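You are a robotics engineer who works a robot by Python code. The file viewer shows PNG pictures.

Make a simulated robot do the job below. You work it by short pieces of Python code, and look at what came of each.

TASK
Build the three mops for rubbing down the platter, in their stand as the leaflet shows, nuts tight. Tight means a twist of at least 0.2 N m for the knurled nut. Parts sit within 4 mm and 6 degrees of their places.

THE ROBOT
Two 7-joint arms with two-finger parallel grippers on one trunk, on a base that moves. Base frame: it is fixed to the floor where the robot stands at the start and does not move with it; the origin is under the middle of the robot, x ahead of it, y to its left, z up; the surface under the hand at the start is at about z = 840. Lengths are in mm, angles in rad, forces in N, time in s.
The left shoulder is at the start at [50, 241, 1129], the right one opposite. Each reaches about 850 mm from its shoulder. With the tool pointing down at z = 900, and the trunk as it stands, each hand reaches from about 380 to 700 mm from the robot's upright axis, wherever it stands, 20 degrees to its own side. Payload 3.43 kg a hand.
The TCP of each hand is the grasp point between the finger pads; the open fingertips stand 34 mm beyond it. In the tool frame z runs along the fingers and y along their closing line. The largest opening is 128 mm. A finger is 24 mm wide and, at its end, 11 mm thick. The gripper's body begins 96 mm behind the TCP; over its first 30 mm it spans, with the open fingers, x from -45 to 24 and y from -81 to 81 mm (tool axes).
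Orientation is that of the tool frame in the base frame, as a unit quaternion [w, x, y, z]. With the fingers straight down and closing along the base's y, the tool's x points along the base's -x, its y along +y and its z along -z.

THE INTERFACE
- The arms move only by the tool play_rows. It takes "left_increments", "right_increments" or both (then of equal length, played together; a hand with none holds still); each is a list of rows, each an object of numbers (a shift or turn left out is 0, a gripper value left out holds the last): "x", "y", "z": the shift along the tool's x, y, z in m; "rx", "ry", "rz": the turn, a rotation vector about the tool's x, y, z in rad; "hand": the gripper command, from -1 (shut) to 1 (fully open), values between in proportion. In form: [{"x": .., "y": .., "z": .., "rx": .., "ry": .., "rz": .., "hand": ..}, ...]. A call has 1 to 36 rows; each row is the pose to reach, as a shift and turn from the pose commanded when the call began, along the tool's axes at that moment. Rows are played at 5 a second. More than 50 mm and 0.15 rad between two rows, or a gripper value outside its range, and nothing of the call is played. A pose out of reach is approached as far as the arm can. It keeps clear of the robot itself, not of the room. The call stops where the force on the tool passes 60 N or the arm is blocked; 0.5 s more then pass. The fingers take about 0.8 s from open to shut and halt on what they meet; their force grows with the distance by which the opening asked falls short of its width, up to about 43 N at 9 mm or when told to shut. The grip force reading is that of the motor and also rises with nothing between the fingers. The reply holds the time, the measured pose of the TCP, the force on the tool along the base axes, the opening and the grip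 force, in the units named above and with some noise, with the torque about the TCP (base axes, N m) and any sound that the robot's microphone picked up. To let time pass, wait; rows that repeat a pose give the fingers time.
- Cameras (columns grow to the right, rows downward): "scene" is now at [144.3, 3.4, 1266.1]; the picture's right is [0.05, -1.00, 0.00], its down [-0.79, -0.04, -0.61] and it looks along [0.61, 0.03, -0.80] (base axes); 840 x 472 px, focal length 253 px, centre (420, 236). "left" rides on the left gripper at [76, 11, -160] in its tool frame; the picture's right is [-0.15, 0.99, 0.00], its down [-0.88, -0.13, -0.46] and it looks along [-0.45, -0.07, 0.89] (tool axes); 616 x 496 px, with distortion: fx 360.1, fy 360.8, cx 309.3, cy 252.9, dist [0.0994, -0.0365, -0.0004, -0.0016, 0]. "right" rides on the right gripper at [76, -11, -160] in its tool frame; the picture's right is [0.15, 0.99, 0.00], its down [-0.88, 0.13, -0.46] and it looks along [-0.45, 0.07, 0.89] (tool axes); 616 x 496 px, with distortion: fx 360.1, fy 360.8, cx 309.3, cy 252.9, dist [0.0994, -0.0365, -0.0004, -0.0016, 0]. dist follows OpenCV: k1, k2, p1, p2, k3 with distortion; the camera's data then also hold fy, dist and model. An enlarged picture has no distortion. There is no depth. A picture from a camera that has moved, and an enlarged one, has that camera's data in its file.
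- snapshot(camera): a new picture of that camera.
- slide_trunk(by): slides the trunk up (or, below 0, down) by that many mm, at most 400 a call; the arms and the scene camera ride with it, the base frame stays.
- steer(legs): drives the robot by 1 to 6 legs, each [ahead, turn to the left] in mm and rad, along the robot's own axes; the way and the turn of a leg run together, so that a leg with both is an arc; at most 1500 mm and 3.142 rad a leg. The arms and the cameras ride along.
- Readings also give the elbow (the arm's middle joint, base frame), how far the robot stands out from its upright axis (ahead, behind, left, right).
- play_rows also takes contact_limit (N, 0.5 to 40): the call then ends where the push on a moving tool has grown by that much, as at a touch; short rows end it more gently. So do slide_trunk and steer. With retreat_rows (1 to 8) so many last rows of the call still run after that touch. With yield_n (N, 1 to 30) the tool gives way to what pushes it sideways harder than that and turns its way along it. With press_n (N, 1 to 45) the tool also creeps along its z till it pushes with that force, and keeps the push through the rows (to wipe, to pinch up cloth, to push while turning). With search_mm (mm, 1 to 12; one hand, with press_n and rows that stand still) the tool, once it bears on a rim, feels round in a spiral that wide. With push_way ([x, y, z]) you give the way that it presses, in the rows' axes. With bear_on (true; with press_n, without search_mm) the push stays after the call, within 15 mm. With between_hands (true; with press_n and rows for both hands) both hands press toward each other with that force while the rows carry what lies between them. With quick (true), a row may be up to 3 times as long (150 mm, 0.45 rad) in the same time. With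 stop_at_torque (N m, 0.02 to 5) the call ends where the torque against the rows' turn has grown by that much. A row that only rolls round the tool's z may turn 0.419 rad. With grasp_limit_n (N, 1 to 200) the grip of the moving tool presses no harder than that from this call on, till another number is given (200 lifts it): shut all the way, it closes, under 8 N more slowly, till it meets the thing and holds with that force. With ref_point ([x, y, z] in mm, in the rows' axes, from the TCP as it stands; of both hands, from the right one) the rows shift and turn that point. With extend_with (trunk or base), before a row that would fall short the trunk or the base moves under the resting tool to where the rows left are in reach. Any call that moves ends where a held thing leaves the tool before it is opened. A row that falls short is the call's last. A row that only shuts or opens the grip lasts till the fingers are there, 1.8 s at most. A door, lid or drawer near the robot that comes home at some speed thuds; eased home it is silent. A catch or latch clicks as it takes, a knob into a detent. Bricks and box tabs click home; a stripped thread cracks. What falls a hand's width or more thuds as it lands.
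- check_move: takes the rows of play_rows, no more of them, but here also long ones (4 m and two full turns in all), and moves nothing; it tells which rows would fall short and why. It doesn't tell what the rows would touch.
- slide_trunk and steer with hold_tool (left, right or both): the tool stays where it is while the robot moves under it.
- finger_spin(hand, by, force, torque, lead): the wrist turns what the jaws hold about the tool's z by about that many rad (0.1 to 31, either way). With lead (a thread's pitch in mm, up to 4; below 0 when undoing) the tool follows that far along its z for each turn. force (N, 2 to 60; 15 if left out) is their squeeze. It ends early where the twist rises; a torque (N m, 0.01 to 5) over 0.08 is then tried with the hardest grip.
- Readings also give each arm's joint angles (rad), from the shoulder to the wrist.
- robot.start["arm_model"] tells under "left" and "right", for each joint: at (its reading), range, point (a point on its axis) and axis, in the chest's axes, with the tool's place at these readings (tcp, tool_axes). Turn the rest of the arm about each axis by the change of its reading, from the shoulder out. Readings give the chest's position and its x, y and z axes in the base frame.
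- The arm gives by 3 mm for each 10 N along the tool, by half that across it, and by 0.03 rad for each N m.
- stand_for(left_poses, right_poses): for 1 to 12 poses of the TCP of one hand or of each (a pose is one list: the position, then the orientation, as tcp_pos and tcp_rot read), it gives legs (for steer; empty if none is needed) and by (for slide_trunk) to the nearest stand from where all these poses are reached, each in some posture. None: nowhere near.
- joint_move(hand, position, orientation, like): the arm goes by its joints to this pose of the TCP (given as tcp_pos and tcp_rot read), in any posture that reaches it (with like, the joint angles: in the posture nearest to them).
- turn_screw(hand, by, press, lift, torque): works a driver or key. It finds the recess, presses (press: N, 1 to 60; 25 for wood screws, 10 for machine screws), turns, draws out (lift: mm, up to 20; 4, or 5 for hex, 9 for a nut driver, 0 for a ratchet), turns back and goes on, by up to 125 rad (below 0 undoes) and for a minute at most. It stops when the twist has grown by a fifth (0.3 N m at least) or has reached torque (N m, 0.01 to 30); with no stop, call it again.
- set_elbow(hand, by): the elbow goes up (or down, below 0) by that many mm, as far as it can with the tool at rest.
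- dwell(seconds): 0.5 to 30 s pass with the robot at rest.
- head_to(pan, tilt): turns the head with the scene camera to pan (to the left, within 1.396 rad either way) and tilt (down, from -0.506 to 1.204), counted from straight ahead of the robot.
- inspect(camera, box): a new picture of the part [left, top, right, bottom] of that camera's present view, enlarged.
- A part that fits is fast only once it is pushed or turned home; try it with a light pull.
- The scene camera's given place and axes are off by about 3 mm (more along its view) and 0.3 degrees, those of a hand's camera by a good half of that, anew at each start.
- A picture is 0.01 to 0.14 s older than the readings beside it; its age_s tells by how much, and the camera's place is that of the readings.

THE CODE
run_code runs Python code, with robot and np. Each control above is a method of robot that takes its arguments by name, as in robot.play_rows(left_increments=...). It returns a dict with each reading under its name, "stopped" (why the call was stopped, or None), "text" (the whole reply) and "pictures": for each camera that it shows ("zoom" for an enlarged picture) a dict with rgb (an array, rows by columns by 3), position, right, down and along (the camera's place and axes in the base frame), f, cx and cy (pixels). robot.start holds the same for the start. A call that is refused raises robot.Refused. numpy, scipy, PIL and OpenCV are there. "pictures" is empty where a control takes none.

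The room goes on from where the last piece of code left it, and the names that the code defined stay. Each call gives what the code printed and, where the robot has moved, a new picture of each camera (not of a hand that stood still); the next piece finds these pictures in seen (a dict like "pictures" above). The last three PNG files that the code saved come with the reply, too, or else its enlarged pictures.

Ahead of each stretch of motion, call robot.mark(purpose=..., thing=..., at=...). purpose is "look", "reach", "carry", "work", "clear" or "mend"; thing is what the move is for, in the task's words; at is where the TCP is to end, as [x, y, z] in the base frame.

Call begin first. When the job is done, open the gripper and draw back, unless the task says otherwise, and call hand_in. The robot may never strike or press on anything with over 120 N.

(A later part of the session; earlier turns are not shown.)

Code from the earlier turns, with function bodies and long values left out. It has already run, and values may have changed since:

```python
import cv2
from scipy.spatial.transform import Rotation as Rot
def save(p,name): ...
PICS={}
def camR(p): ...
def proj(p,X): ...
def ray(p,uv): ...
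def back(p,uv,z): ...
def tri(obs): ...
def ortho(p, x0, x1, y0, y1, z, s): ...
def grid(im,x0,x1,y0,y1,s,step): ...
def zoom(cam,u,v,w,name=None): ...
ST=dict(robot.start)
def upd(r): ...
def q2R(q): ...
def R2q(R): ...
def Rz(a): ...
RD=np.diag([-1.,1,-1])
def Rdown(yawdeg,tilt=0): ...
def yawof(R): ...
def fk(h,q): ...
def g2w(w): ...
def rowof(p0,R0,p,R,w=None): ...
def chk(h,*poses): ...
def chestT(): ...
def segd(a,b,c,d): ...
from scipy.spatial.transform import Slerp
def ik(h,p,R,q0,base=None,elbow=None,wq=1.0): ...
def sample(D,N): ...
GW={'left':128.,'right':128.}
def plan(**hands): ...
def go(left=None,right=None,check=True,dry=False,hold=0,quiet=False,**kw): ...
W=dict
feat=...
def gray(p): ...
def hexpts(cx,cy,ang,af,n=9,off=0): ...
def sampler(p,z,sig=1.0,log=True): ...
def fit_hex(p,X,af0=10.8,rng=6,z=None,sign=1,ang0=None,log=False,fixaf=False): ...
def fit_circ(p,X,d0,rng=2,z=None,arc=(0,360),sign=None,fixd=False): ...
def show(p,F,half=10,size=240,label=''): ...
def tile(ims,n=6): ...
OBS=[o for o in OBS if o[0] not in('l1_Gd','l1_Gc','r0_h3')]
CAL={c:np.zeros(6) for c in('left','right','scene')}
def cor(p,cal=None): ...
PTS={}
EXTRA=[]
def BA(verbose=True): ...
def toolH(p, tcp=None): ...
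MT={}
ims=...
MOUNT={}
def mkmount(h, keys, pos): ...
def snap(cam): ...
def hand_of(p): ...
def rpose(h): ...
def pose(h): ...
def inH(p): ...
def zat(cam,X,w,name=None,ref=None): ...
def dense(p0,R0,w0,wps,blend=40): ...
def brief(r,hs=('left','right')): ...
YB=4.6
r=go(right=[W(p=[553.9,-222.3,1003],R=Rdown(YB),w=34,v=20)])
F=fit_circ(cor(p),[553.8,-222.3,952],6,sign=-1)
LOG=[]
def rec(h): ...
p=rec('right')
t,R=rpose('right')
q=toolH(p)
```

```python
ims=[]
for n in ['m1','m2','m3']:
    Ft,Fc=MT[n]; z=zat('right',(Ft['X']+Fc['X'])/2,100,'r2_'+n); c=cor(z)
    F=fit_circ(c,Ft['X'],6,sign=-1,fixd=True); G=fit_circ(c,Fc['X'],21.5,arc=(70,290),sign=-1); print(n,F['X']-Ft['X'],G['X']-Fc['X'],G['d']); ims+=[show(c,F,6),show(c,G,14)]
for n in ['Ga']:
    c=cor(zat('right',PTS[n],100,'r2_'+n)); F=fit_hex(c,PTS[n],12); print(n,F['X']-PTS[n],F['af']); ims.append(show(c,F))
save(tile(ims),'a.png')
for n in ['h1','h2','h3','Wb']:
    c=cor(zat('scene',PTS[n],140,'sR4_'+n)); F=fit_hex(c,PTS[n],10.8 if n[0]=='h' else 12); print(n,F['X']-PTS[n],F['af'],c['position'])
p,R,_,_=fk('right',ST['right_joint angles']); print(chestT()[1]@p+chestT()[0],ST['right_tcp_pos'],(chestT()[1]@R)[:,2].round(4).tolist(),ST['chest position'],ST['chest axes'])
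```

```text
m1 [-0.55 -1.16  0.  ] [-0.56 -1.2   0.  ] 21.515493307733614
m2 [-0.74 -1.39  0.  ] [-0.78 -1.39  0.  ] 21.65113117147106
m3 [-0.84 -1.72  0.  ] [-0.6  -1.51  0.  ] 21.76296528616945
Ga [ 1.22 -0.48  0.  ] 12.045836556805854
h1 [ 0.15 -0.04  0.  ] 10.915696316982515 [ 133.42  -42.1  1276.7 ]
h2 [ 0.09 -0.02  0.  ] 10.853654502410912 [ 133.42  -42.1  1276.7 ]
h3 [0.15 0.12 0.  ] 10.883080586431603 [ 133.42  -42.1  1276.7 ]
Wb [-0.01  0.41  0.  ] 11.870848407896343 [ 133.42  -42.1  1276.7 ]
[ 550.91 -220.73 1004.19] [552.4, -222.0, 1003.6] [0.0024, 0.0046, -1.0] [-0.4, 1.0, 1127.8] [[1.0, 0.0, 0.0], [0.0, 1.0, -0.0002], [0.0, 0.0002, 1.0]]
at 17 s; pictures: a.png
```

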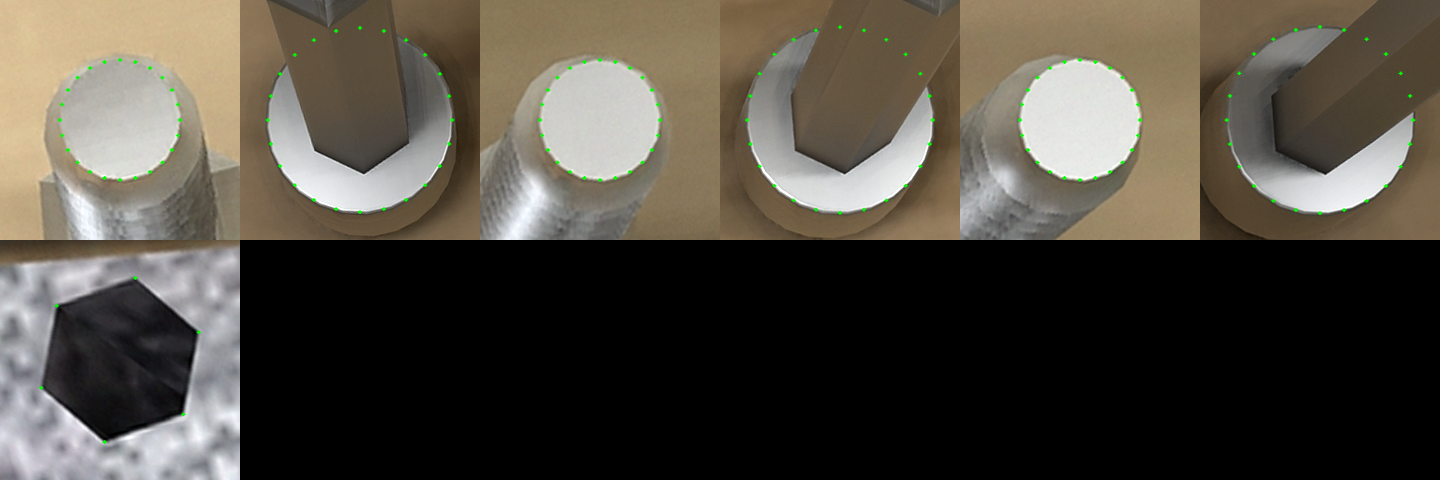

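```python
def snap(cam):
    p=robot.snapshot(camera=cam)['pictures'][cam]; p['cam']=cam
    if cam!='scene': p['tcp']=rpose(cam)
    return p
def zat(cam,X,w,name=None,ref=None):
    ref=ref or snap(cam)
    u,v=proj(cor(ref),X); p=zoom(cam,u,v,w,name); p['cam']=cam
    if cam!='scene': p['tcp']=rpose(cam)
    return p
for n in ['m1','m2','m3','Ga']: PICS['r2_'+n]['tcp']=rpose('right')
# add observations (with the old model, only to get pixels)
for n in ['m1','m2','m3']:
    Ft,Fc=MT[n]; feat[n+'t']=Ft['X']; feat[n+'c']=Fc['X']
    for k in ['r1_'+n,'r2_'+n]:
        c=cor(PICS[k]); F=fit_circ(c,Ft['X'],6,sign=-1,fixd=True); G=fit_circ(c,Fc['X'],21.5,arc=(70,290),sign=-1)
        OBS+=[[k,n+'t',proj(c,F['X']),F],[k,n+'c',proj(c,G['X']),G]]
for n,stip in [('m1',(272,160)),('m2',(406,100)),('m3',(529,46))]: OBS.append(['sR3_m',n+'t',np.array(stip,float),None])
for k,n in [('r2_Ga','Ga')]+[('sR4_'+n,n) for n in ['h1','h2','h3','Wb']]:
    c=cor(PICS[k]); F=fit_hex(c,PTS[n],10.8 if n[0]=='h' else 12); OBS.append([k,n,proj(c,F['X']),F])
EXTRA.append(lambda cal,P:[(P[n+s][2]-P['m1'+s][2])/.15 for n in('m2','m3') for s in 'tc'])
CALG={k:v.copy() for k,v in CAL.items()}
print('--- given'); BA(); CALG={k:v.copy() for k,v in CAL.items()}
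NOM={'left':np.array([-76,11,160.]),'right':np.array([-76,-11,160.])}
MODE='A'
def cor(p,cal=None):
    v=(CAL if cal is None else cal)[p['cam']]; R=camR(p); q=dict(p); pos=p['position']
    if p['cam']!='scene':
        t,Rt=p['tcp']
        if MODE=='A': Rh=R.T@MOUNT[p['cam']]['R']
        else: Rh=Rt@RD; R=MOUNT[p['cam']]['R']@Rh.T
        pos=t+Rh@NOM[p['cam']]
    q['position']=pos+R.T@v[:3]; q['right'],q['down'],q['along']=Rot.from_rotvec(v[3:]).as_matrix().T@R; return q
for MODE in 'BA':
    print('--- mode',MODE); BA()
```

```text
--- given
left [0.84 0.06 2.21] [-0.42 -0.57 -1.7 ] sd [0.99 1.04 1.45] [2.1  1.95 1.15]
right [ 1.05  3.02 -0.21] [ 2.16 -1.01 -0.46] sd [1.07 1.42 1.28] [2.23 1.95 1.64]
scene [-0.77  1.68 -5.83] [ 0.24 -5.48  1.63] sd [1.09 1.66 1.15] [2.51 1.81 1.44]
Ga [708.4   80.9  849.93] [1.11 0.95 1.59]
Gb [ 382.62 -335.8   849.96] [0.96 0.88 1.59]
Gd [253.85 581.67 849.95] [1.19 1.77 1.59]
Wa [559.79  68.47 849.95] [0.9  0.78 1.59]
Wb [ 325.88 -233.38  849.95] [0.8  0.7  1.59]
h1 [392.76 152.17 872.88] [0.71 0.69 1.51]
h2 [402.07  36.9  872.87] [0.78 0.64 1.51]
h3 [411.42 -78.27 872.89] [0.74 0.62 1.51]
m1c [ 547.88 -224.44  900.76] [1.84 1.04 6.09]
m1t [ 553.88 -222.99  952.08] [1.17 0.9  1.85]
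m2c [ 552.44 -280.2   900.76] [1.95 1.19 6.09]
m2t [ 558.88 -283.15  952.08] [1.26 1.03 1.86]
m3c [ 557.03 -336.09  900.76] [2.06 2.17 6.09]
m3t [ 563.78 -343.4   952.07] [1.37 1.17 1.86]
w1 [742.43 172.98 847.5 ] [1.68 1.1  2.18]
[('l0_h2', 0.18), ('l0_h3', 0.18), ('l0_Wb', 0.42), ('l0_Gb', 0.56), ('l0_Wa', 0.18), ('r0_h2', 0.25), ('r0_Wb', 0.1), ('r0_Gb', 0.21), ('sR_h1', 0.14), ('sR_h2', 0.06), ('sR_h3', 0.02), ('sR_Wb', 0.22), ('sR_Gb', 0.18), ('sR_Wa', 0.39), ('l1_h1', 0.17), ('l1_Wa', 0.2), ('l1_Ga', 0.38), ('l1_w1', 0.16), ('sL2_h1', 0.31), ('sL2_h2', 0.16), ('sL2_h3', 0.18), ('sL2_Wa', 0.17), ('sL2_Ga', 0.18), ('sL2_w1', 0.42), ('sL2_Gd', 0.0), ('r1_h3', 0.12), ('r1_Wa', 0.23), ('r1_m1', 0.77), ('r1_m1', 0.67), ('r2_m1', 0.28), ('r2_m1', 0.4), ('r1_m2', 0.76), ('r1_m2', 0.24), ('r2_m2', 0.6), ('r2_m2', 0.19), ('r1_m3', 0.8), ('r1_m3', 0.24), ('r2_m3', 0.81), ('r2_m3', 0.19), ('sR3_m', 0.2), ('sR3_m', 0.16), ('sR3_m', 0.6), ('r2_Ga', 0.26), ('sR4_h1', 0.09), ('sR4_h2', 0.13), ('sR4_h3', 0.11), ('sR4_Wb', 0.23)]
--- mode B
left [1.4  0.35 0.44] [ 0.02  0.64 -2.91] sd [1.04 1.01 1.11] [2.09 2.01 1.17]
right [ 2.59 -0.1  -0.22] [-1.28 -0.22 -1.77] sd [1.17 1.01 1.09] [1.73 1.85 1.78]
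scene [-1.31  1.52 -6.45] [ 0.17 -6.74 -0.44] sd [1.07 1.54 0.94] [2.47 1.83 1.43]
Ga [705.19  82.06 852.76] [1.08 0.96 1.27]
Gb [ 381.85 -333.15  852.78] [0.87 0.92 1.28]
Gd [251.44 578.84 852.77] [1.23 1.7  1.27]
Wa [557.16  69.26 852.78] [0.87 0.78 1.27]
Wb [ 325.26 -231.43  852.77] [0.73 0.75 1.27]
h1 [390.74 152.24 875.39] [0.72 0.66 1.22]
h2 [400.51  37.5  875.38] [0.74 0.65 1.23]
h3 [409.93 -77.06 875.4 ] [0.71 0.66 1.22]
m1c [ 549.57 -220.92  889.86] [1.64 1.   5.47]
m1t [ 551.41 -220.24  954.75] [0.94 0.96 1.56]
m2c [ 554.44 -278.91  889.86] [1.73 1.17 5.47]
m2t [ 556.5  -279.91  954.75] [1.01 1.   1.56]
m3c [ 559.35 -336.96  889.86] [1.83 2.   5.46]
m3t [ 561.5  -339.64  954.75] [1.08 1.13 1.56]
w1 [739.19 173.79 850.12] [1.67 1.08 1.92]
[('l0_h2', 0.25), ('l0_h3', 0.18), ('l0_Wb', 0.23), ('l0_Gb', 0.33), ('l0_Wa', 0.19), ('r0_h2', 0.48), ('r0_Wb', 0.1), ('r0_Gb', 0.15), ('sR_h1', 0.13), ('sR_h2', 0.17), ('sR_h3', 0.08), ('sR_Wb', 0.24), ('sR_Gb', 0.12), ('sR_Wa', 0.24), ('l1_h1', 0.3), ('l1_Wa', 0.11), ('l1_Ga', 0.26), ('l1_w1', 0.12), ('sL2_h1', 0.36), ('sL2_h2', 0.07), ('sL2_h3', 0.18), ('sL2_Wa', 0.15), ('sL2_Ga', 0.18), ('sL2_w1', 0.29), ('sL2_Gd', 0.0), ('r1_h3', 0.19), ('r1_Wa', 0.29), ('r1_m1', 0.27), ('r1_m1', 0.34), ('r2_m1', 0.12), ('r2_m1', 0.25), ('r1_m2', 0.24), ('r1_m2', 0.11), ('r2_m2', 0.19), ('r2_m2', 0.09), ('r1_m3', 0.27), ('r1_m3', 0.02), ('r2_m3', 0.27), ('r2_m3', 0.02), ('sR3_m', 0.25), ('sR3_m', 0.05), ('sR3_m', 0.43), ('r2_Ga', 0.2), ('sR4_h1', 0.17), ('sR4_h2', 0.16), ('sR4_h3', 0.19), ('sR4_Wb', 0.22)]
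--- mode A
left [0.81 1.08 0.5 ] [ 0.15  0.96 -1.07] sd [0.97 1.11 1.11] [2.19 1.94 1.11]
right [ 1.21 -0.11  0.19] [-0.19 -0.12  0.7 ] sd [1.03 0.98 1.09] [1.67 1.76 1.66]
scene [-1.2   1.29 -6.31] [-0.15 -5.5   0.74] sd [1.05 1.54 0.94] [2.44 1.78 1.35]
Ga [706.75  81.37 851.8 ] [1.07 0.9  1.29]
Gb [ 381.81 -334.26  851.81] [0.85 0.87 1.3 ]
Gd [252.76 579.73 851.8 ] [1.17 1.7  1.3 ]
Wa [558.32  68.62 851.8 ] [0.89 0.73 1.29]
Wb [ 325.33 -232.33  851.8 ] [0.72 0.7  1.29]
h1 [391.65 152.01 874.64] [0.7  0.63 1.25]
h2 [401.2   37.03 874.64] [0.74 0.6  1.25]
h3 [410.32 -77.73 874.66] [0.72 0.6  1.25]
m1c [ 550.67 -221.83  885.45] [1.66 0.91 5.57]
m1t [ 551.56 -221.46  954.33] [0.93 0.86 1.55]
m2c [ 555.41 -280.59  885.46] [1.74 1.14 5.57]
m2t [ 556.44 -281.13  954.33] [0.98 0.92 1.55]
m3c [ 560.17 -339.37  885.45] [1.84 2.02 5.57]
m3t [ 561.23 -340.81  954.33] [1.05 1.06 1.56]
w1 [741.65 173.05 848.74] [1.64 1.02 1.91]
[('l0_h2', 0.24), ('l0_h3', 0.18), ('l0_Wb', 0.21), ('l0_Gb', 0.21), ('l0_Wa', 0.12), ('r0_h2', 0.61), ('r0_Wb', 0.24), ('r0_Gb', 0.13), ('sR_h1', 0.16), ('sR_h2', 0.17), ('sR_h3', 0.1), ('sR_Wb', 0.19), ('sR_Gb', 0.02), ('sR_Wa', 0.24), ('l1_h1', 0.26), ('l1_Wa', 0.24), ('l1_Ga', 0.11), ('l1_w1', 0.04), ('sL2_h1', 0.29), ('sL2_h2', 0.02), ('sL2_h3', 0.16), ('sL2_Wa', 0.14), ('sL2_Ga', 0.14), ('sL2_w1', 0.11), ('sL2_Gd', 0.0), ('r1_h3', 0.29), ('r1_Wa', 0.51), ('r1_m1', 0.19), ('r1_m1', 0.22), ('r2_m1', 0.12), ('r2_m1', 0.17), ('r1_m2', 0.15), ('r1_m2', 0.07), ('r2_m2', 0.15), ('r2_m2', 0.05), ('r1_m3', 0.18), ('r1_m3', 0.02), ('r2_m3', 0.19), ('r2_m3', 0.02), ('sR3_m', 0.13), ('sR3_m', 0.13), ('sR3_m', 0.35), ('r2_Ga', 0.08), ('sR4_h1', 0.14), ('sR4_h2', 0.13), ('sR4_h3', 0.22), ('sR4_Wb', 0.17)]
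at 17 s; pictures: none, as the robot has not moved
```

```python
EXTRA.append(lambda cal,P:[(P[n+'t'][2]-P[n+'c'][2]-75)/1.5 for n in('m1',)])
BA(False)
def hand_of(p): return p['tcp'][0], camR(p).T@MOUNT[p['cam']]['R']
for k,pts in (('r1_f1',[(361,101),(361,381)]),('r1_f2',[(275,121),(201,367)])):
    q=inH(PICS[k])
    for uv in pts: print(k,uv,back(q,uv,-34))
print({k:PTS[k] for k in ['m1t','m1c','m2t','m3t','h1','h2','h3']})
c=cor(PICS['r2_m1']); F=fit_circ(c,PTS['m1t'],6,sign=-1,fixd=True); print(F,pose('right')[0])
def grip(h,w=0,n=1,**kw):
    r=upd(robot.play_rows(**{h+'_increments':[dict(hand=g2w(w))]*n},**kw)); GW[h]=w; return r
M1=np.array([*PTS['m1t'][:2],932.])
r=go(right=[W(p=M1+[0,0,0],R=Rdown(YB),v=25)])
if not r['stopped']:
    r=grip('right',0); brief(r,['right'])
p=zat('right',M1+[0,0,-50],100,'r3_m1'); save(p,'a.png')
```

```text
r1_f1 (361, 101) [-10.92 -63.86 -34.  ]
r1_f1 (361, 381) [ 13.16 -63.81 -34.  ]
r1_f2 (275, 121) [-10.69  65.22 -34.  ]
r1_f2 (201, 367) [ 12.29  65.39 -34.  ]
{'m1t': array([ 551.48, -221.44,  954.44]), 'm1c': array([ 552.18, -221.48,  879.82]), 'm2t': array([ 556.35, -281.08,  954.44]), 'm3t': array([ 561.14, -340.75,  954.43]), 'h1': array([391.64, 152.  , 874.62]), 'h2': array([401.19,  37.02, 874.62]), 'h3': array([410.31, -77.73, 874.65])}
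{'X': array([ 551.6 , -221.51,  954.44]), 'd': 6, 'sc': np.float64(3.0970329189952905)} [ 552.4 -222.  1003.6]
right [ 549.5 -222.1  930.9] rd-cam [0. 0. 0.] yaw 4.62 z [-0.0002, -0.0027] w 34.3 gf 0.0 F [0.2, -0.5, -0.4] T [0.0, 0.02, -0.02] q [1.765, 0.613, -1.758, 1.347, -1.401, 1.538, -2.505] elb [312.3, -401.6, 1173.6]
t 17.9 base [1.6, 1.7, 0.002] chest z 1128.0 stopped None []
right [ 549.5 -222.3  930.9] rd-cam [0. 0. 0.] yaw 4.61 z [-0.0, -0.0027] w 10.3 gf 43.1 F [0.2, 0.1, 0.9] T [0.0, 0.02, 0.0] q [1.765, 0.613, -1.758, 1.347, -1.401, 1.538, -2.505] elb [312.3, -401.6, 1173.6]
t 18.9 base [1.6, 1.7, 0.002] chest z 1128.0 stopped None []
at 19 s; pictures: scene, right, a.png
```

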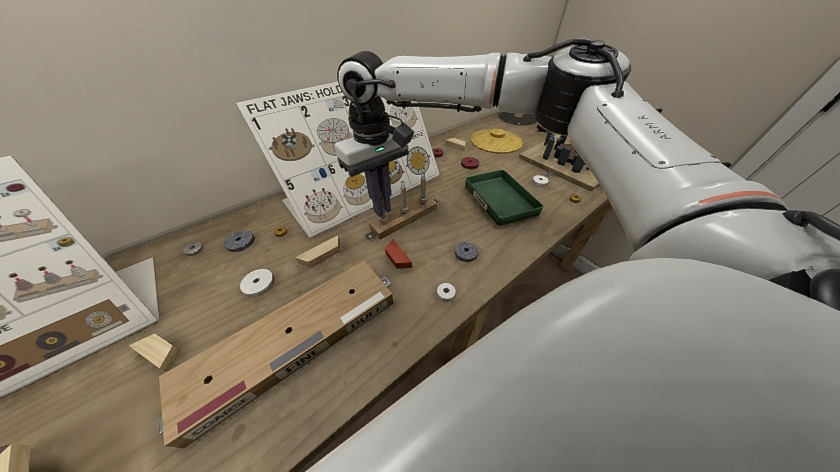

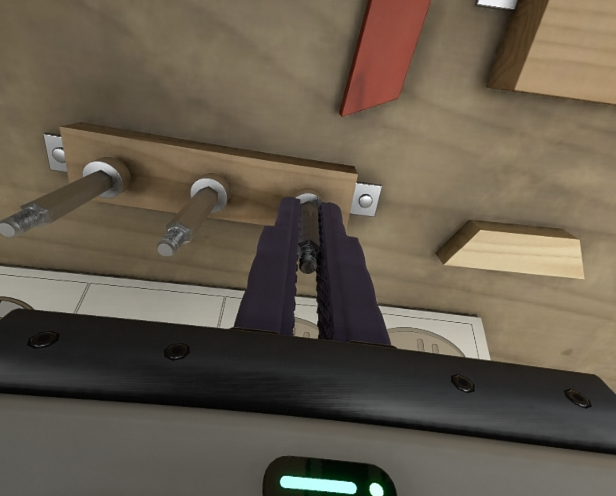

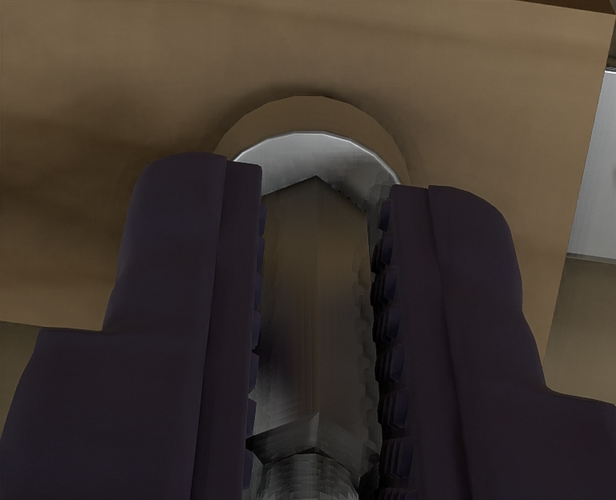

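```python
def zH(h,XH,w,name=None):
    ref=snap(h); u,v=proj(inH(ref),XH); p=zoom(h,u,v,w,name); p['cam']=h; p['tcp']=rpose(h); return p
def mand_in_hand(h,zt,x0=2,y0=.6):
    a=inH(zH(h,[x0,y0,zt],100)); F=fit_circ(a,[x0,y0,zt],6,sign=None,fixd=True,rng=2.5)
    b=inH(zH(h,[x0,y0,zt-75],100)); G=fit_circ(b,[x0,y0,zt-74.7],21.5,arc=(135,225),sign=-1,fixd=True)
    return F,G,[show(a,F,8,300),show(b,G,16,300)]
zt=954.44-pose('right')[0][2]
F0,G0,ims=mand_in_hand('right',zt); print(zt,F0,G0)
p0=pose('right')[0]
H=PTS['h1']
robot.mark(purpose='carry',thing='first mandrel into the COARSE hole of the stand',at=[390,151,937])
r=go(right=[W(p=p0+[0,0,68],v=22,b=30),W(p=[H[0]+5,H[1]-.5,992],R=Rdown(YB))])
F1,G1,i2=mand_in_hand('right',zt); print(F1,G1)
p=zat('right',H,100,'r4_h1'); c=cor(p); Fh=fit_hex(c,H,10.8,rng=3); print(Fh)
save(tile(ims+i2+[show(c,Fh,10,300)]),'a.png'); save(p,'b.png')
s=zat('scene',H+[0,0,45],140,'s4_m'); save(s,'c.png')
```

```text
23.540000000000077 {'X': array([ 0.19,  0.83, 23.54]), 'd': 6, 'sc': np.float64(5.233592561820741)} {'X': array([  1.4 ,   0.68, -51.16]), 'd': 21.5, 'sc': np.float64(8.300330566249704)}
right [397.4 152.9 991.7] rd-cam [0. 0. 0.] yaw 4.60 z [0.0004, -0.0033] w 10.3 gf 43.4 F [0.3, 0.1, -1.2] T [0.01, 0.0, -0.02] q [1.89, -0.272, -1.632, 1.138, -1.23, 1.573, -1.822] elb [327.1, -139.7, 1220.5]
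t 22.3 base [1.6, 1.7, 0.002] chest z 1131.6 stopped None []
{'X': array([ 0.24,  0.77, 23.54]), 'd': 6, 'sc': np.float64(6.7164686316742275)} {'X': array([  3.59,   1.77, -51.16]), 'd': 21.5, 'sc': np.float64(-0.06041411210567445)}
{'X': array([389.5 , 151.57, 874.62]), 'ang': np.float64(4.904090494511543), 'af': np.float64(10.761840590568129), 'sc': np.float64(5.614046614360066)}
at 22 s; pictures: scene, right, a.png, b.png, c.png
```

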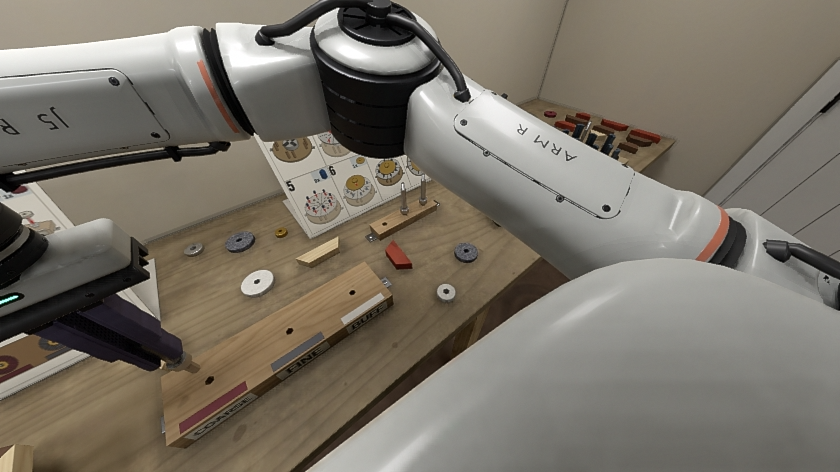

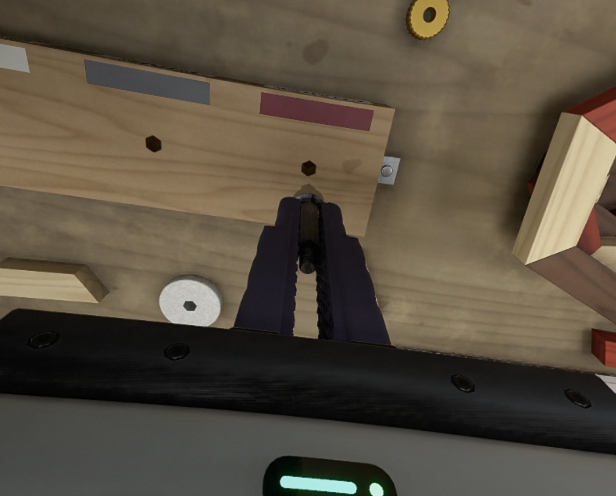

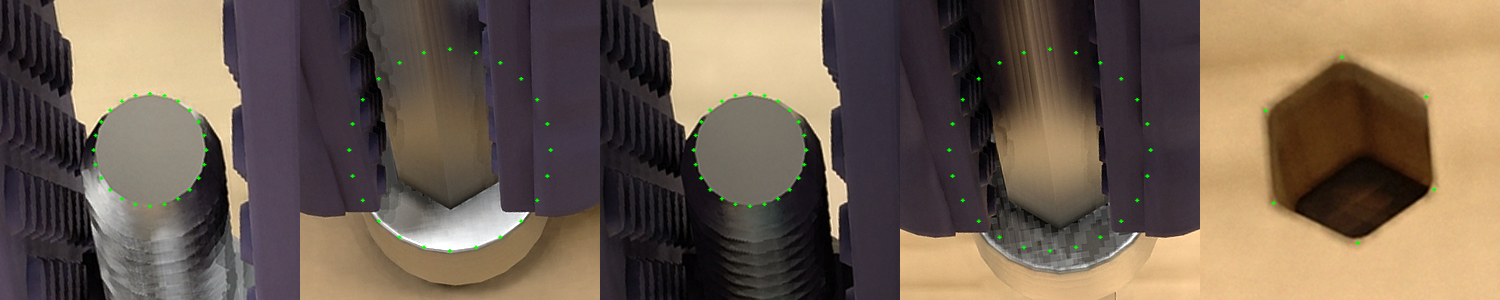

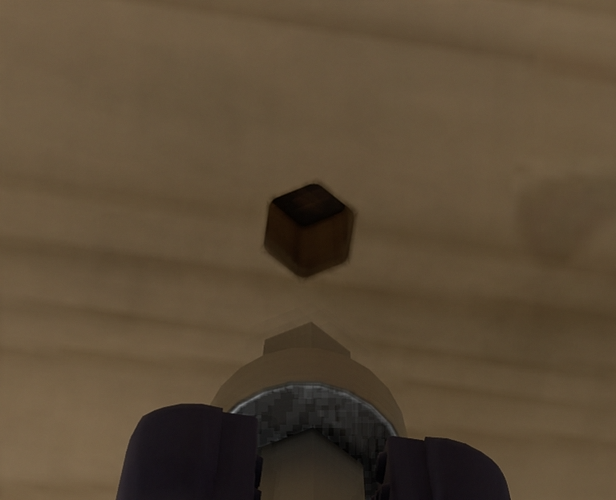

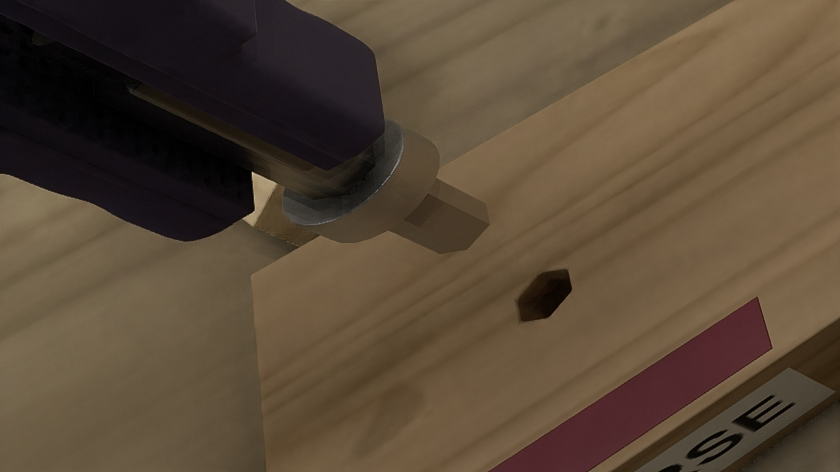

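```python
def anchor(p,Xseen,Xtrue):
    q=dict(p); q['position']=p['position']+(np.array(Xtrue)-Xseen); return q
sc=cor(PICS['s4_m']); Fs=fit_hex(sc,H,10.8,rng=3); print('scene hole',Fs)
def corG(p):
    v=CALG[p['cam']]; R=camR(p); q=dict(p); q['position']=p['position']+R.T@v[:3]; q['right'],q['down'],q['along']=Rot.from_rotvec(v[3:]).as_matrix().T@R; return q
print('given-pose hole',fit_hex(corG(PICS['r4_h1']),[392,152,872.9],10.8,rng=3))
sa=anchor(sc,Fs['X'],Fh['X']); V,e=tri([(c,(311,322)),(sa,(469,249))]); print(V,e)
t,R=pose('right'); Rh=R@RD; print('vertex in hand',Rh.T@(V-t))
for uv in [(265,341),(311,322),(350,353)]: print(back(inH(PICS['r4_h1']),uv,(Rh.T@(V-t))[2]))
print('hole in hand',Rh.T@(Fh['X']-t))
for n in ['h2','Wa']:
    cc=cor(zat('right',PTS[n],100,'r4_'+n)); F=fit_hex(cc,PTS[n],10.8 if n[0]=='h' else 12); print(n,F['X']-PTS[n],F['af'])
print(ST['chest position'],ST['chest axes'])
print(toolH(PICS['r4_h1'])['position'])
```

```text
scene hole {'X': array([391.64, 151.82, 874.62]), 'ang': np.float64(4.44283142551312), 'af': np.float64(10.820188726635648), 'sc': np.float64(4.996798108523841)}
given-pose hole {'X': array([393.68, 151.53, 872.9 ]), 'ang': np.float64(4.969567473941375), 'af': np.float64(10.819814521102465), 'sc': np.float64(5.602309005971173)}
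[393.55 152.84 900.43] [array([-0.8,  0.6]), array([-0.3,  0.5])]
vertex in hand [ -3.86   0.55 -91.27]
[ -0.94  -4.32 -91.27]
[ -3.94   0.63 -91.27]
[ -0.95   5.64 -91.27]
hole in hand [  -7.99   -0.31 -117.08]
h2 [-2.38  0.14  0.  ] 10.836858417530925
Wa [-2.05 -0.48  0.  ] 11.947631452137895
[0.4, -0.3, 1131.6] [[1.0, 0.0, 0.0], [0.0, 1.0, -0.0001], [0.0, 0.0001, 1.0]]
[-74.32 -11.33 158.24]
at 22 s; pictures: 162_zoom.png, 164_zoom.png
```

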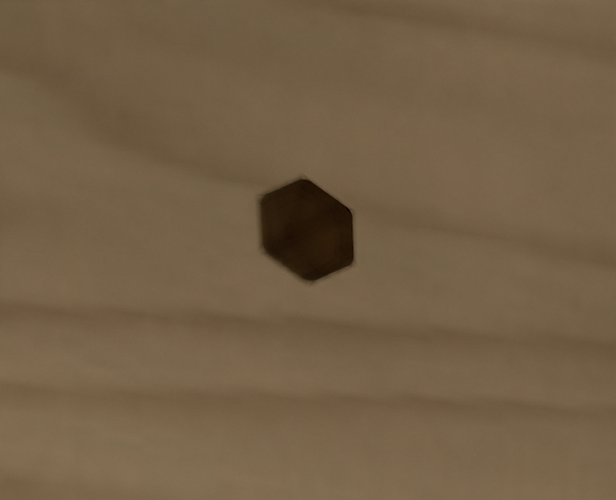

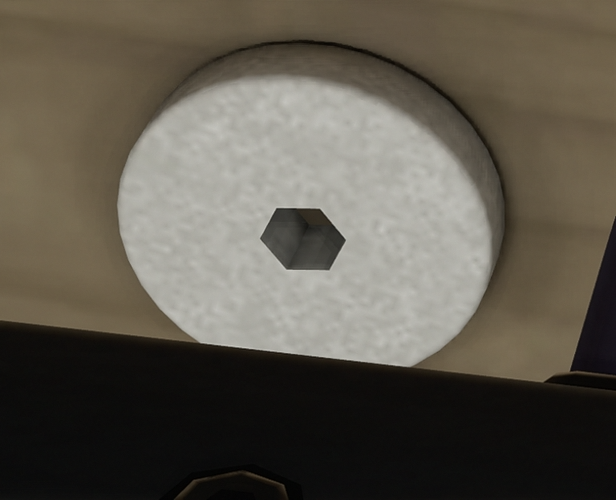

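```python
SH=np.array([1.87,.63,-91.3])
def upright(yaw,axH):
    # tool orientation that makes the hand-frame direction axH vertical
    a=np.array(axH,float); a/=np.linalg.norm(a); rv=np.cross(a,[0,0,1.])
    return Rz(np.radians(yaw))@Rot.from_rotvec(rv).as_matrix()@RD
def tcp_for(XH,Xw,R): return np.array(Xw,float)-(R@RD)@np.array(XH,float)
Rm=upright(4.8,np.array([.22,.8,23.5])-SH)
Hc=Fh['X'].copy()
r=go(right=[W(p=tcp_for(SH,Hc+[0,0,4],Rm),R=Rm,v=14)])
def shank_check(Hc,name):
    t,R=pose('right'); Rh=R@RD
    p=zat('right',Hc,80,name); c=cor(p); s=zat('scene',Hc,110,name+'s')
    print('shank end by readings',t+Rh@SH,'hole',Hc)
    im=grid(ortho(c,Hc[0]-15,Hc[0]+15,Hc[1]-15,Hc[1]+15,Hc[2],16),Hc[0]-15,Hc[0]+15,Hc[1]-15,Hc[1]+15,16,5)
    im=np.clip(im*1.8,0,255).astype(np.uint8)
    a=np.radians(4.7+60*np.arange(6))
    for x,y in zip(6.24*np.cos(a),6.24*np.sin(a)): cv2.circle(im,(int(240-y*16),int(240-x*16)),2,(0,255,0),-1)
    save(tile([im,s['rgb']]),'a.png')
shank_check(Hc,'r5')
for n in ['h2']:
    cc=cor(zat('right',PTS[n],100,'r5_'+n)); F=fit_hex(cc,PTS[n],10.8); print(n,F['X']-PTS[n],F['af'])
```

```text
right [391.  149.9 970.1] rd-cam [0. 0. 0.] yaw 4.56 z [-0.0117, 0.0053] w 10.3 gf 43.2 F [0.6, 0.6, -1.0] T [0.02, -0.02, -0.03] q [1.855, -0.248, -1.651, 1.204, -1.246, 1.529, -1.787] elb [334.6, -145.4, 1212.5]
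t 23.2 base [1.6, 1.7, 0.002] chest z 1131.6 stopped None []
shank end by readings [391.75 151.16 878.79] hole [389.5  151.57 874.62]
h2 [-1.62 -0.17  0.  ] 10.826963988984733
at 23 s; pictures: scene, right, a.png
```

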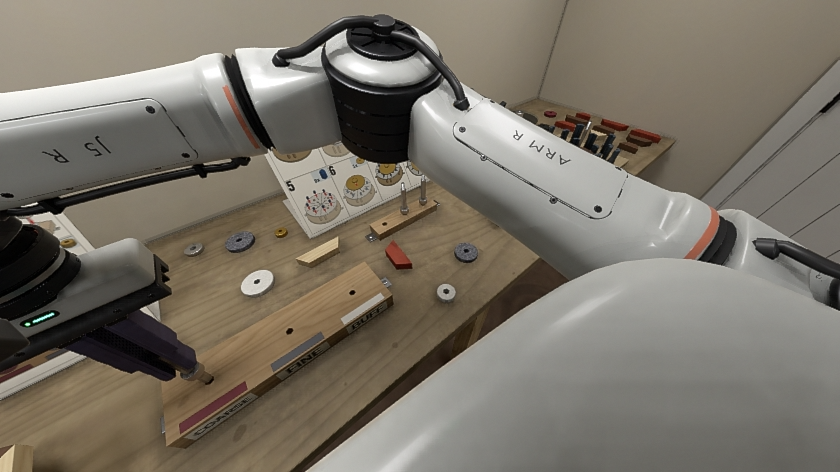

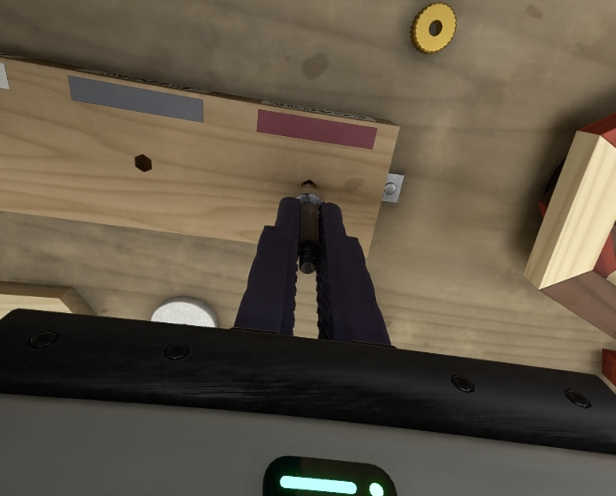

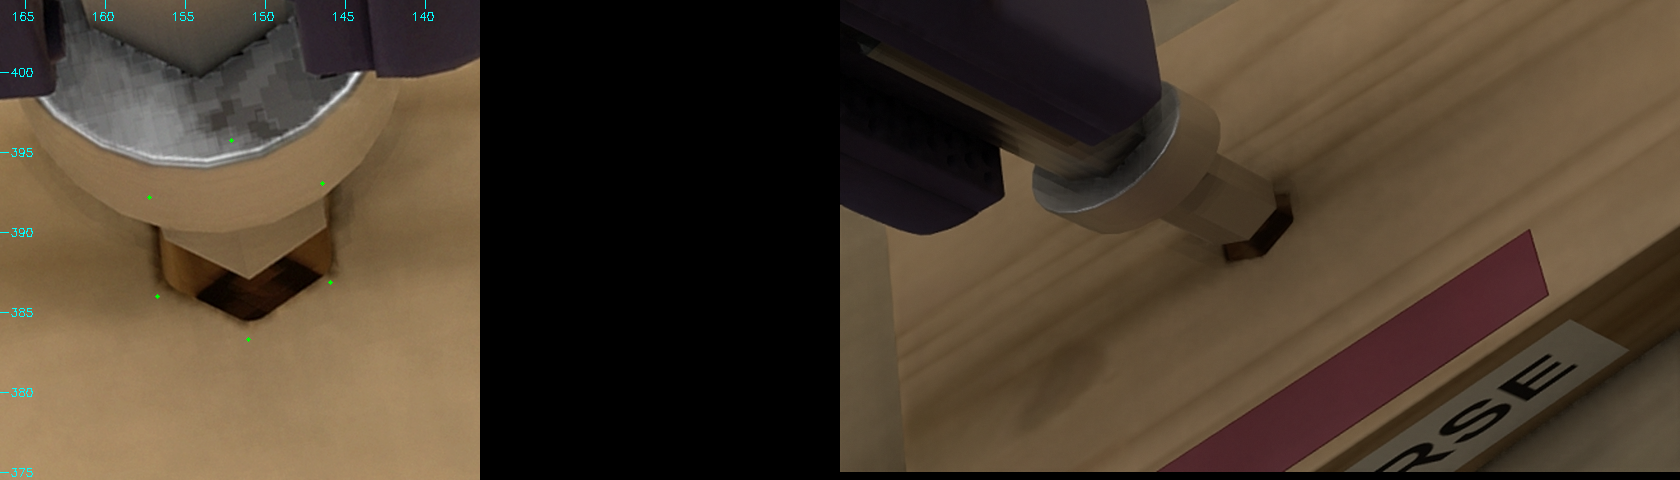

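```python
Hc=np.array([390.35,151.35,874.62])
r=go(right=[W(p=tcp_for(SH,Hc+[0,0,1.2],Rm),R=Rm,v=5)],hold=1)
shank_check(Hc,'r6')
cc=cor(zat('right',PTS['h2'],100,'r6_h2')); F=fit_hex(cc,PTS['h2'],10.8); print(F['X']-PTS['h2'],F['af'])
```

```text
right [388.1 151.5 968. ] rd-cam [0. 0. 0.] yaw 5.09 z [-0.0184, -0.0006] w 10.3 gf 43.1 F [-0.4, 0.1, -1.0] T [0.0, 0.02, -0.05] q [1.85, -0.255, -1.653, 1.197, -1.244, 1.534, -1.796] elb [333.6, -143.2, 1210.0]
t 23.7 base [1.6, 1.7, 0.002] chest z 1131.6 stopped None []
shank end by readings [388.23 152.23 876.68] hole [390.35 151.35 874.62]
[-2.5   0.72  0.  ] 10.837732495495162
at 24 s; pictures: scene, a.png
```

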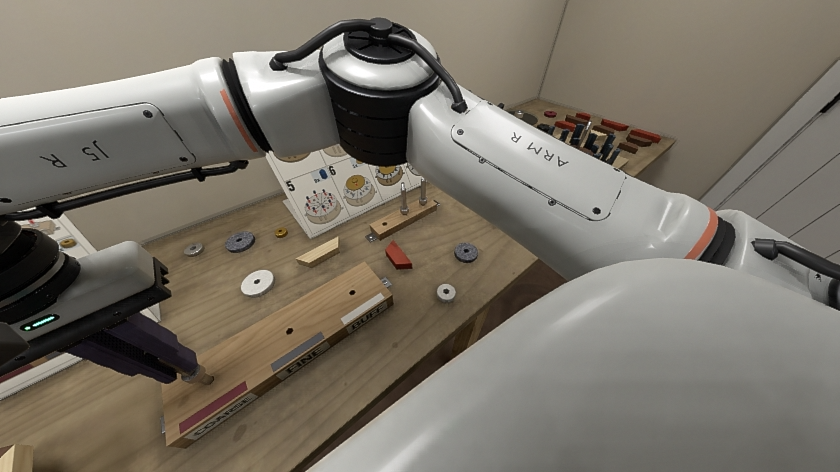

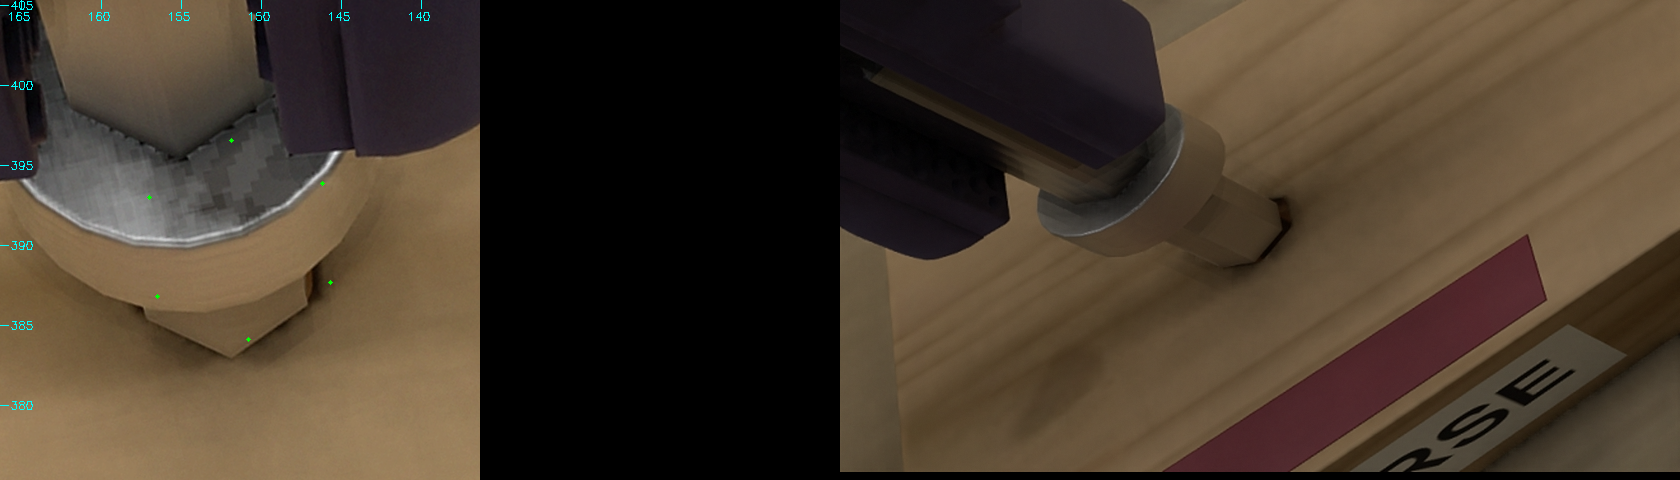

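```python
for k in ['r4_h2','r5_h2','r6_h2']:
    p=PICS[k]; print(k,p['position'],p['along'].tolist(),p['age_s'],p['tcp'][0],toolH(p)['position'], fit_hex(corG(p),[403,37,872.9],10.8)['X'])
p=zat('right',PTS['h2'],100,'r7_h2'); print(p['position'],p['along'].tolist(),p['age_s'])
F=fit_hex(cor(p),PTS['h2'],10.8); print(F['X']-PTS['h2'],F['af'])
print(robot.snapshot(camera='right')['text'])
shank_check(Hc,'r7')
```

```text
r4_h2 [ 324.2  136.3 1150. ] [0.444, 0.0995, -0.8905] 0.038 [397.4 152.9 991.7] [-74.32 -11.33 158.24] [403.17  36.4  872.9 ]
r5_h2 [ 317.8  132.4 1130.5] [0.4333, 0.1068, -0.8949] 0.035 [391.  149.9 970.1] [-76.54 -10.69 159.44] [402.57  36.02 872.9 ]
r6_h2 [ 317.4  132.6 1127.5] [0.4263, 0.1056, -0.8984] 0.034 [388.1 151.5 968. ] [-75.29 -12.32 158.04] [402.48  35.84 872.9 ]
[ 317.4  132.6 1127.5] [0.4263, 0.1056, -0.8984] 0.034
[-2.5   0.72  0.  ] 10.838520224492536
taken
shank end by readings [388.23 152.23 876.68] hole [390.35 151.35 874.62]
at 24 s; pictures: a.png
```

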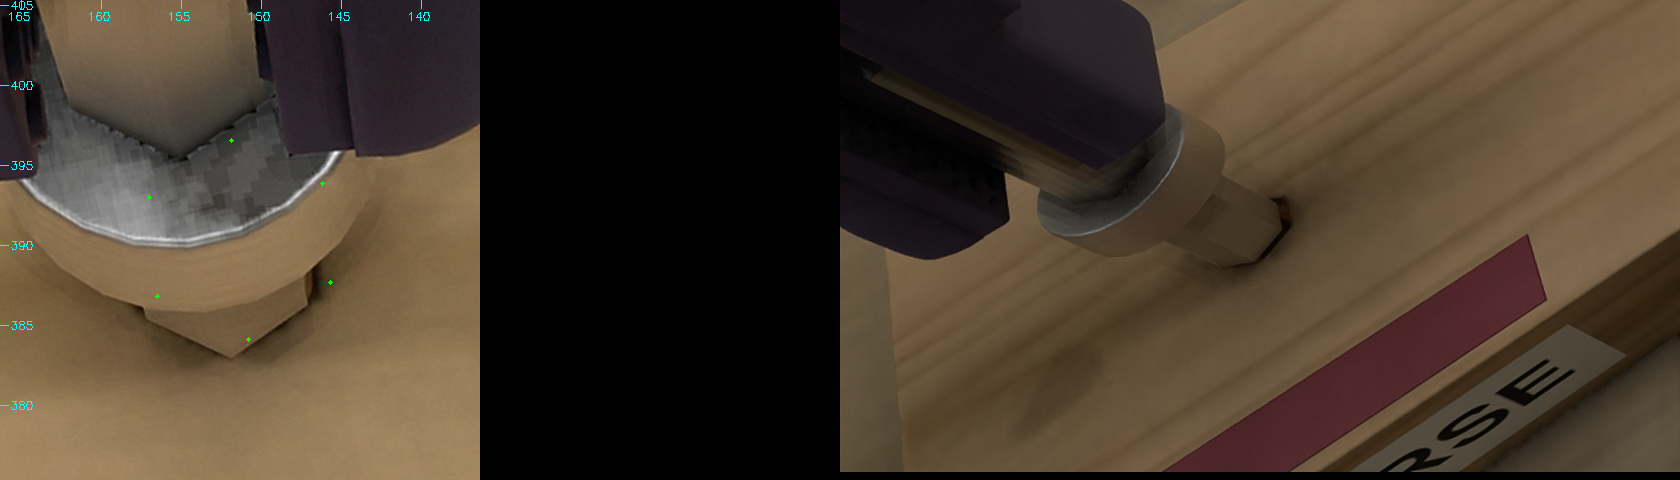

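```python
def nudge(h,d,n=1,**kw):
    t,R=pose(h); rows=[rowof(t,R,t+np.array(d)*(i+1)/n,R) for i in range(n)]
    return upd(robot.play_rows(**{h+'_increments':rows},**kw))
r=nudge('right',[.8,0,-1.0]); brief(r,['right'])
r=upd(robot.play_rows(right_increments=[dict(x=0)]*3,press_n=10,search_mm=3)); brief(r,['right'])
s=zat('scene',PTS['h1']+[0,0,20],140); save(s,'a.png')
```

```text
right [390.1 151.6 966.3] rd-cam [0. 0. 0.] yaw 5.09 z [-0.0186, -0.0028] w 10.3 gf 43.3 F [0.2, 0.0, -1.5] T [0.0, 0.01, 0.01] q [1.847, -0.258, -1.656, 1.192, -1.248, 1.532, -1.799] elb [334.6, -143.2, 1211.8]
t 24.2 base [1.6, 1.7, 0.002] chest z 1131.6 stopped None []
right [390.8 149.5 938.1] rd-cam [0. 0. 0.] yaw 4.08 z [-0.0218, 0.0229] w 10.3 gf 43.5 F [-2.0, 2.8, 3.8] T [-0.04, -0.12, 0.06] q [1.787, -0.229, -1.676, 1.243, -1.295, 1.477, -1.763] elb [338.7, -151.9, 1194.1]
t 42.8 base [1.7, 1.7, 0.002] chest z 1131.5 stopped None ['the right tool went since the first touch: [0.6, -2.1, 0.0]']
at 43 s; pictures: scene, right, a.png
```

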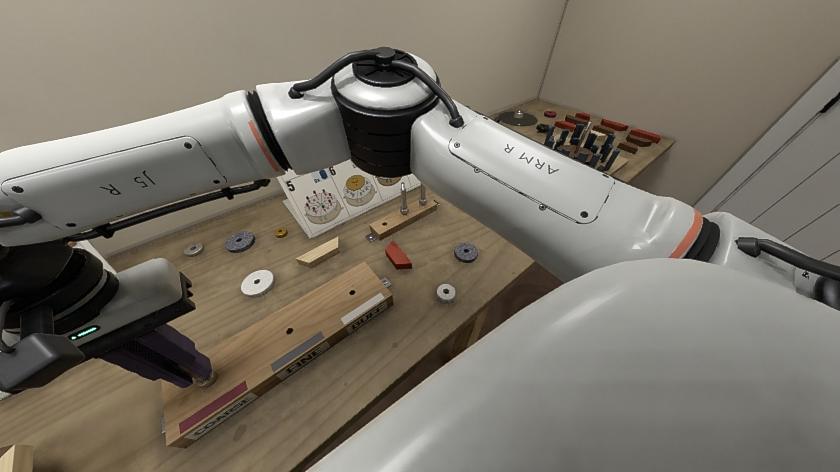

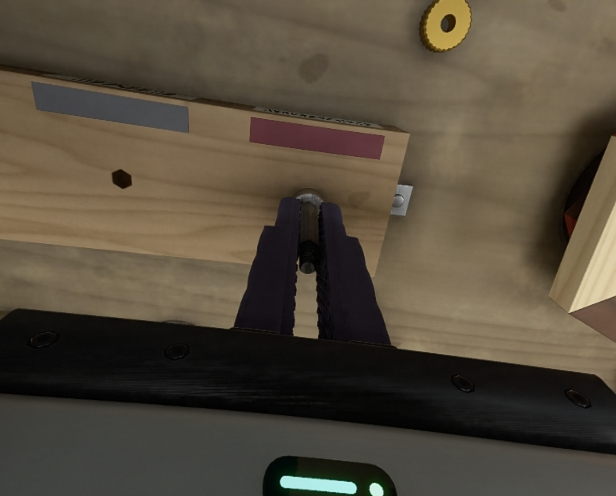

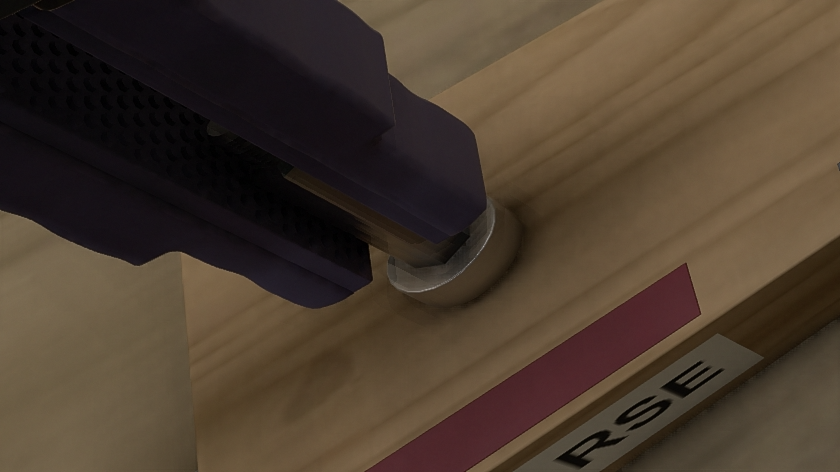

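```python
def go(left=None,right=None,check=True,dry=False,hold=0,quiet=False,pre=0,**kw):
    # pre: rows at the start pose with the first waypoint's opening (time for the fingers to let go)
    hands={h:w for h,w in (('left',left),('right',right)) if w}
    P0={h:pose(h) for h in hands}
    S,N=plan(**hands)
    for h in S: S[h]=[(P0[h][0],P0[h][1],S[h][0][2])]*pre+S[h]+[S[h][-1]]*hold
    N+=hold+pre
    nch=int(np.ceil(N/36)); per=int(np.ceil(N/nch)); r=None
    for c in range(nch):
        args={}
        for h in S:
            p0,R0=P0[h] if c==0 else S[h][c*per-1][:2]
            args[h+'_increments']=[rowof(p0,R0,p,R,w) for p,R,w in S[h][c*per:(c+1)*per]]
        if check or dry:
            t=robot.check_move(**args)['text']
            if dry or 'short' in t:
                print('CHECK',N,'rows:',t); return None
        r=upd(robot.play_rows(**args,**kw))
        for h in S: GW[h]=S[h][min((c+1)*per,N)-1][2]
        if r['stopped']: break
    if not quiet or r['stopped']: brief(r,hands.keys())
    return r
def brief(r,hs=('left','right')):
    for h in hs:
        p,R=pose(h); print(h,p,'yaw %.2f'%yawof(R),'z',R[:2,2].round(4).tolist(),'w',ST[h+'_gripper_width'],'gf',ST[h+'_grip_force'],'F',ST[h+'_ft_force'],'T',ST[h+'_wrist_torque'],'q',ST[h+'_joint angles'],'elb',ST[h+'_elbow'])
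    known=('time_s','left_','right_','trunk travel','robot x','stands out','chest','head pan','left joints allow','right joints allow')
    print('t',ST['time_s'],'base',ST['robot x, y, heading'],'chest z',ST['chest position'][2],'stopped',r.get('stopped'),[l for l in r['text'].split('\n') if not l.startswith(known)])
robot.mark(purpose='clear',thing='first mandrel',at=[400,148,1008])
r=grip('right',34)
p0=pose('right')[0]; M=np.array([*PTS['m2t'][:2],932.])
robot.mark(purpose='reach',thing='second mandrel',at=M.round().tolist())
r=go(right=[W(p=p0+[8,0,82],v=30,b=22,R=Rdown(YB)),W(p=M+[-25,0,85],b=30),W(p=M+[-1,-.6,0],v=25)])
F,G,ims=mand_in_hand('right',954.44-pose('right')[0][2],1,.6); print(F,G); save(tile(ims),'a.png')
s=zat('scene',PTS['h1']+[0,0,45],140); save(s,'b.png')
```

```text
right [ 564.3 -279.5  932.3] yaw 5.63 z [-0.0121, -0.0035] w 34.5 gf 0.1 F [-0.9, 0.1, 0.2] T [-0.01, 0.01, 0.01] q [1.73, 0.674, -1.721, 1.236, -1.436, 1.578, -2.688] elb [301.5, -419.3, 1168.3]
t 48.3 base [1.6, 1.7, 0.002] chest z 1131.3 stopped None []
{'X': array([ 0.65, -1.56, 22.14]), 'd': 6, 'sc': np.float64(0.9211104331829184)} {'X': array([ -1.06,   2.78, -52.56]), 'd': 21.5, 'sc': np.float64(0.2398756850499909)}
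at 48 s; pictures: scene, right, a.png, b.png
```

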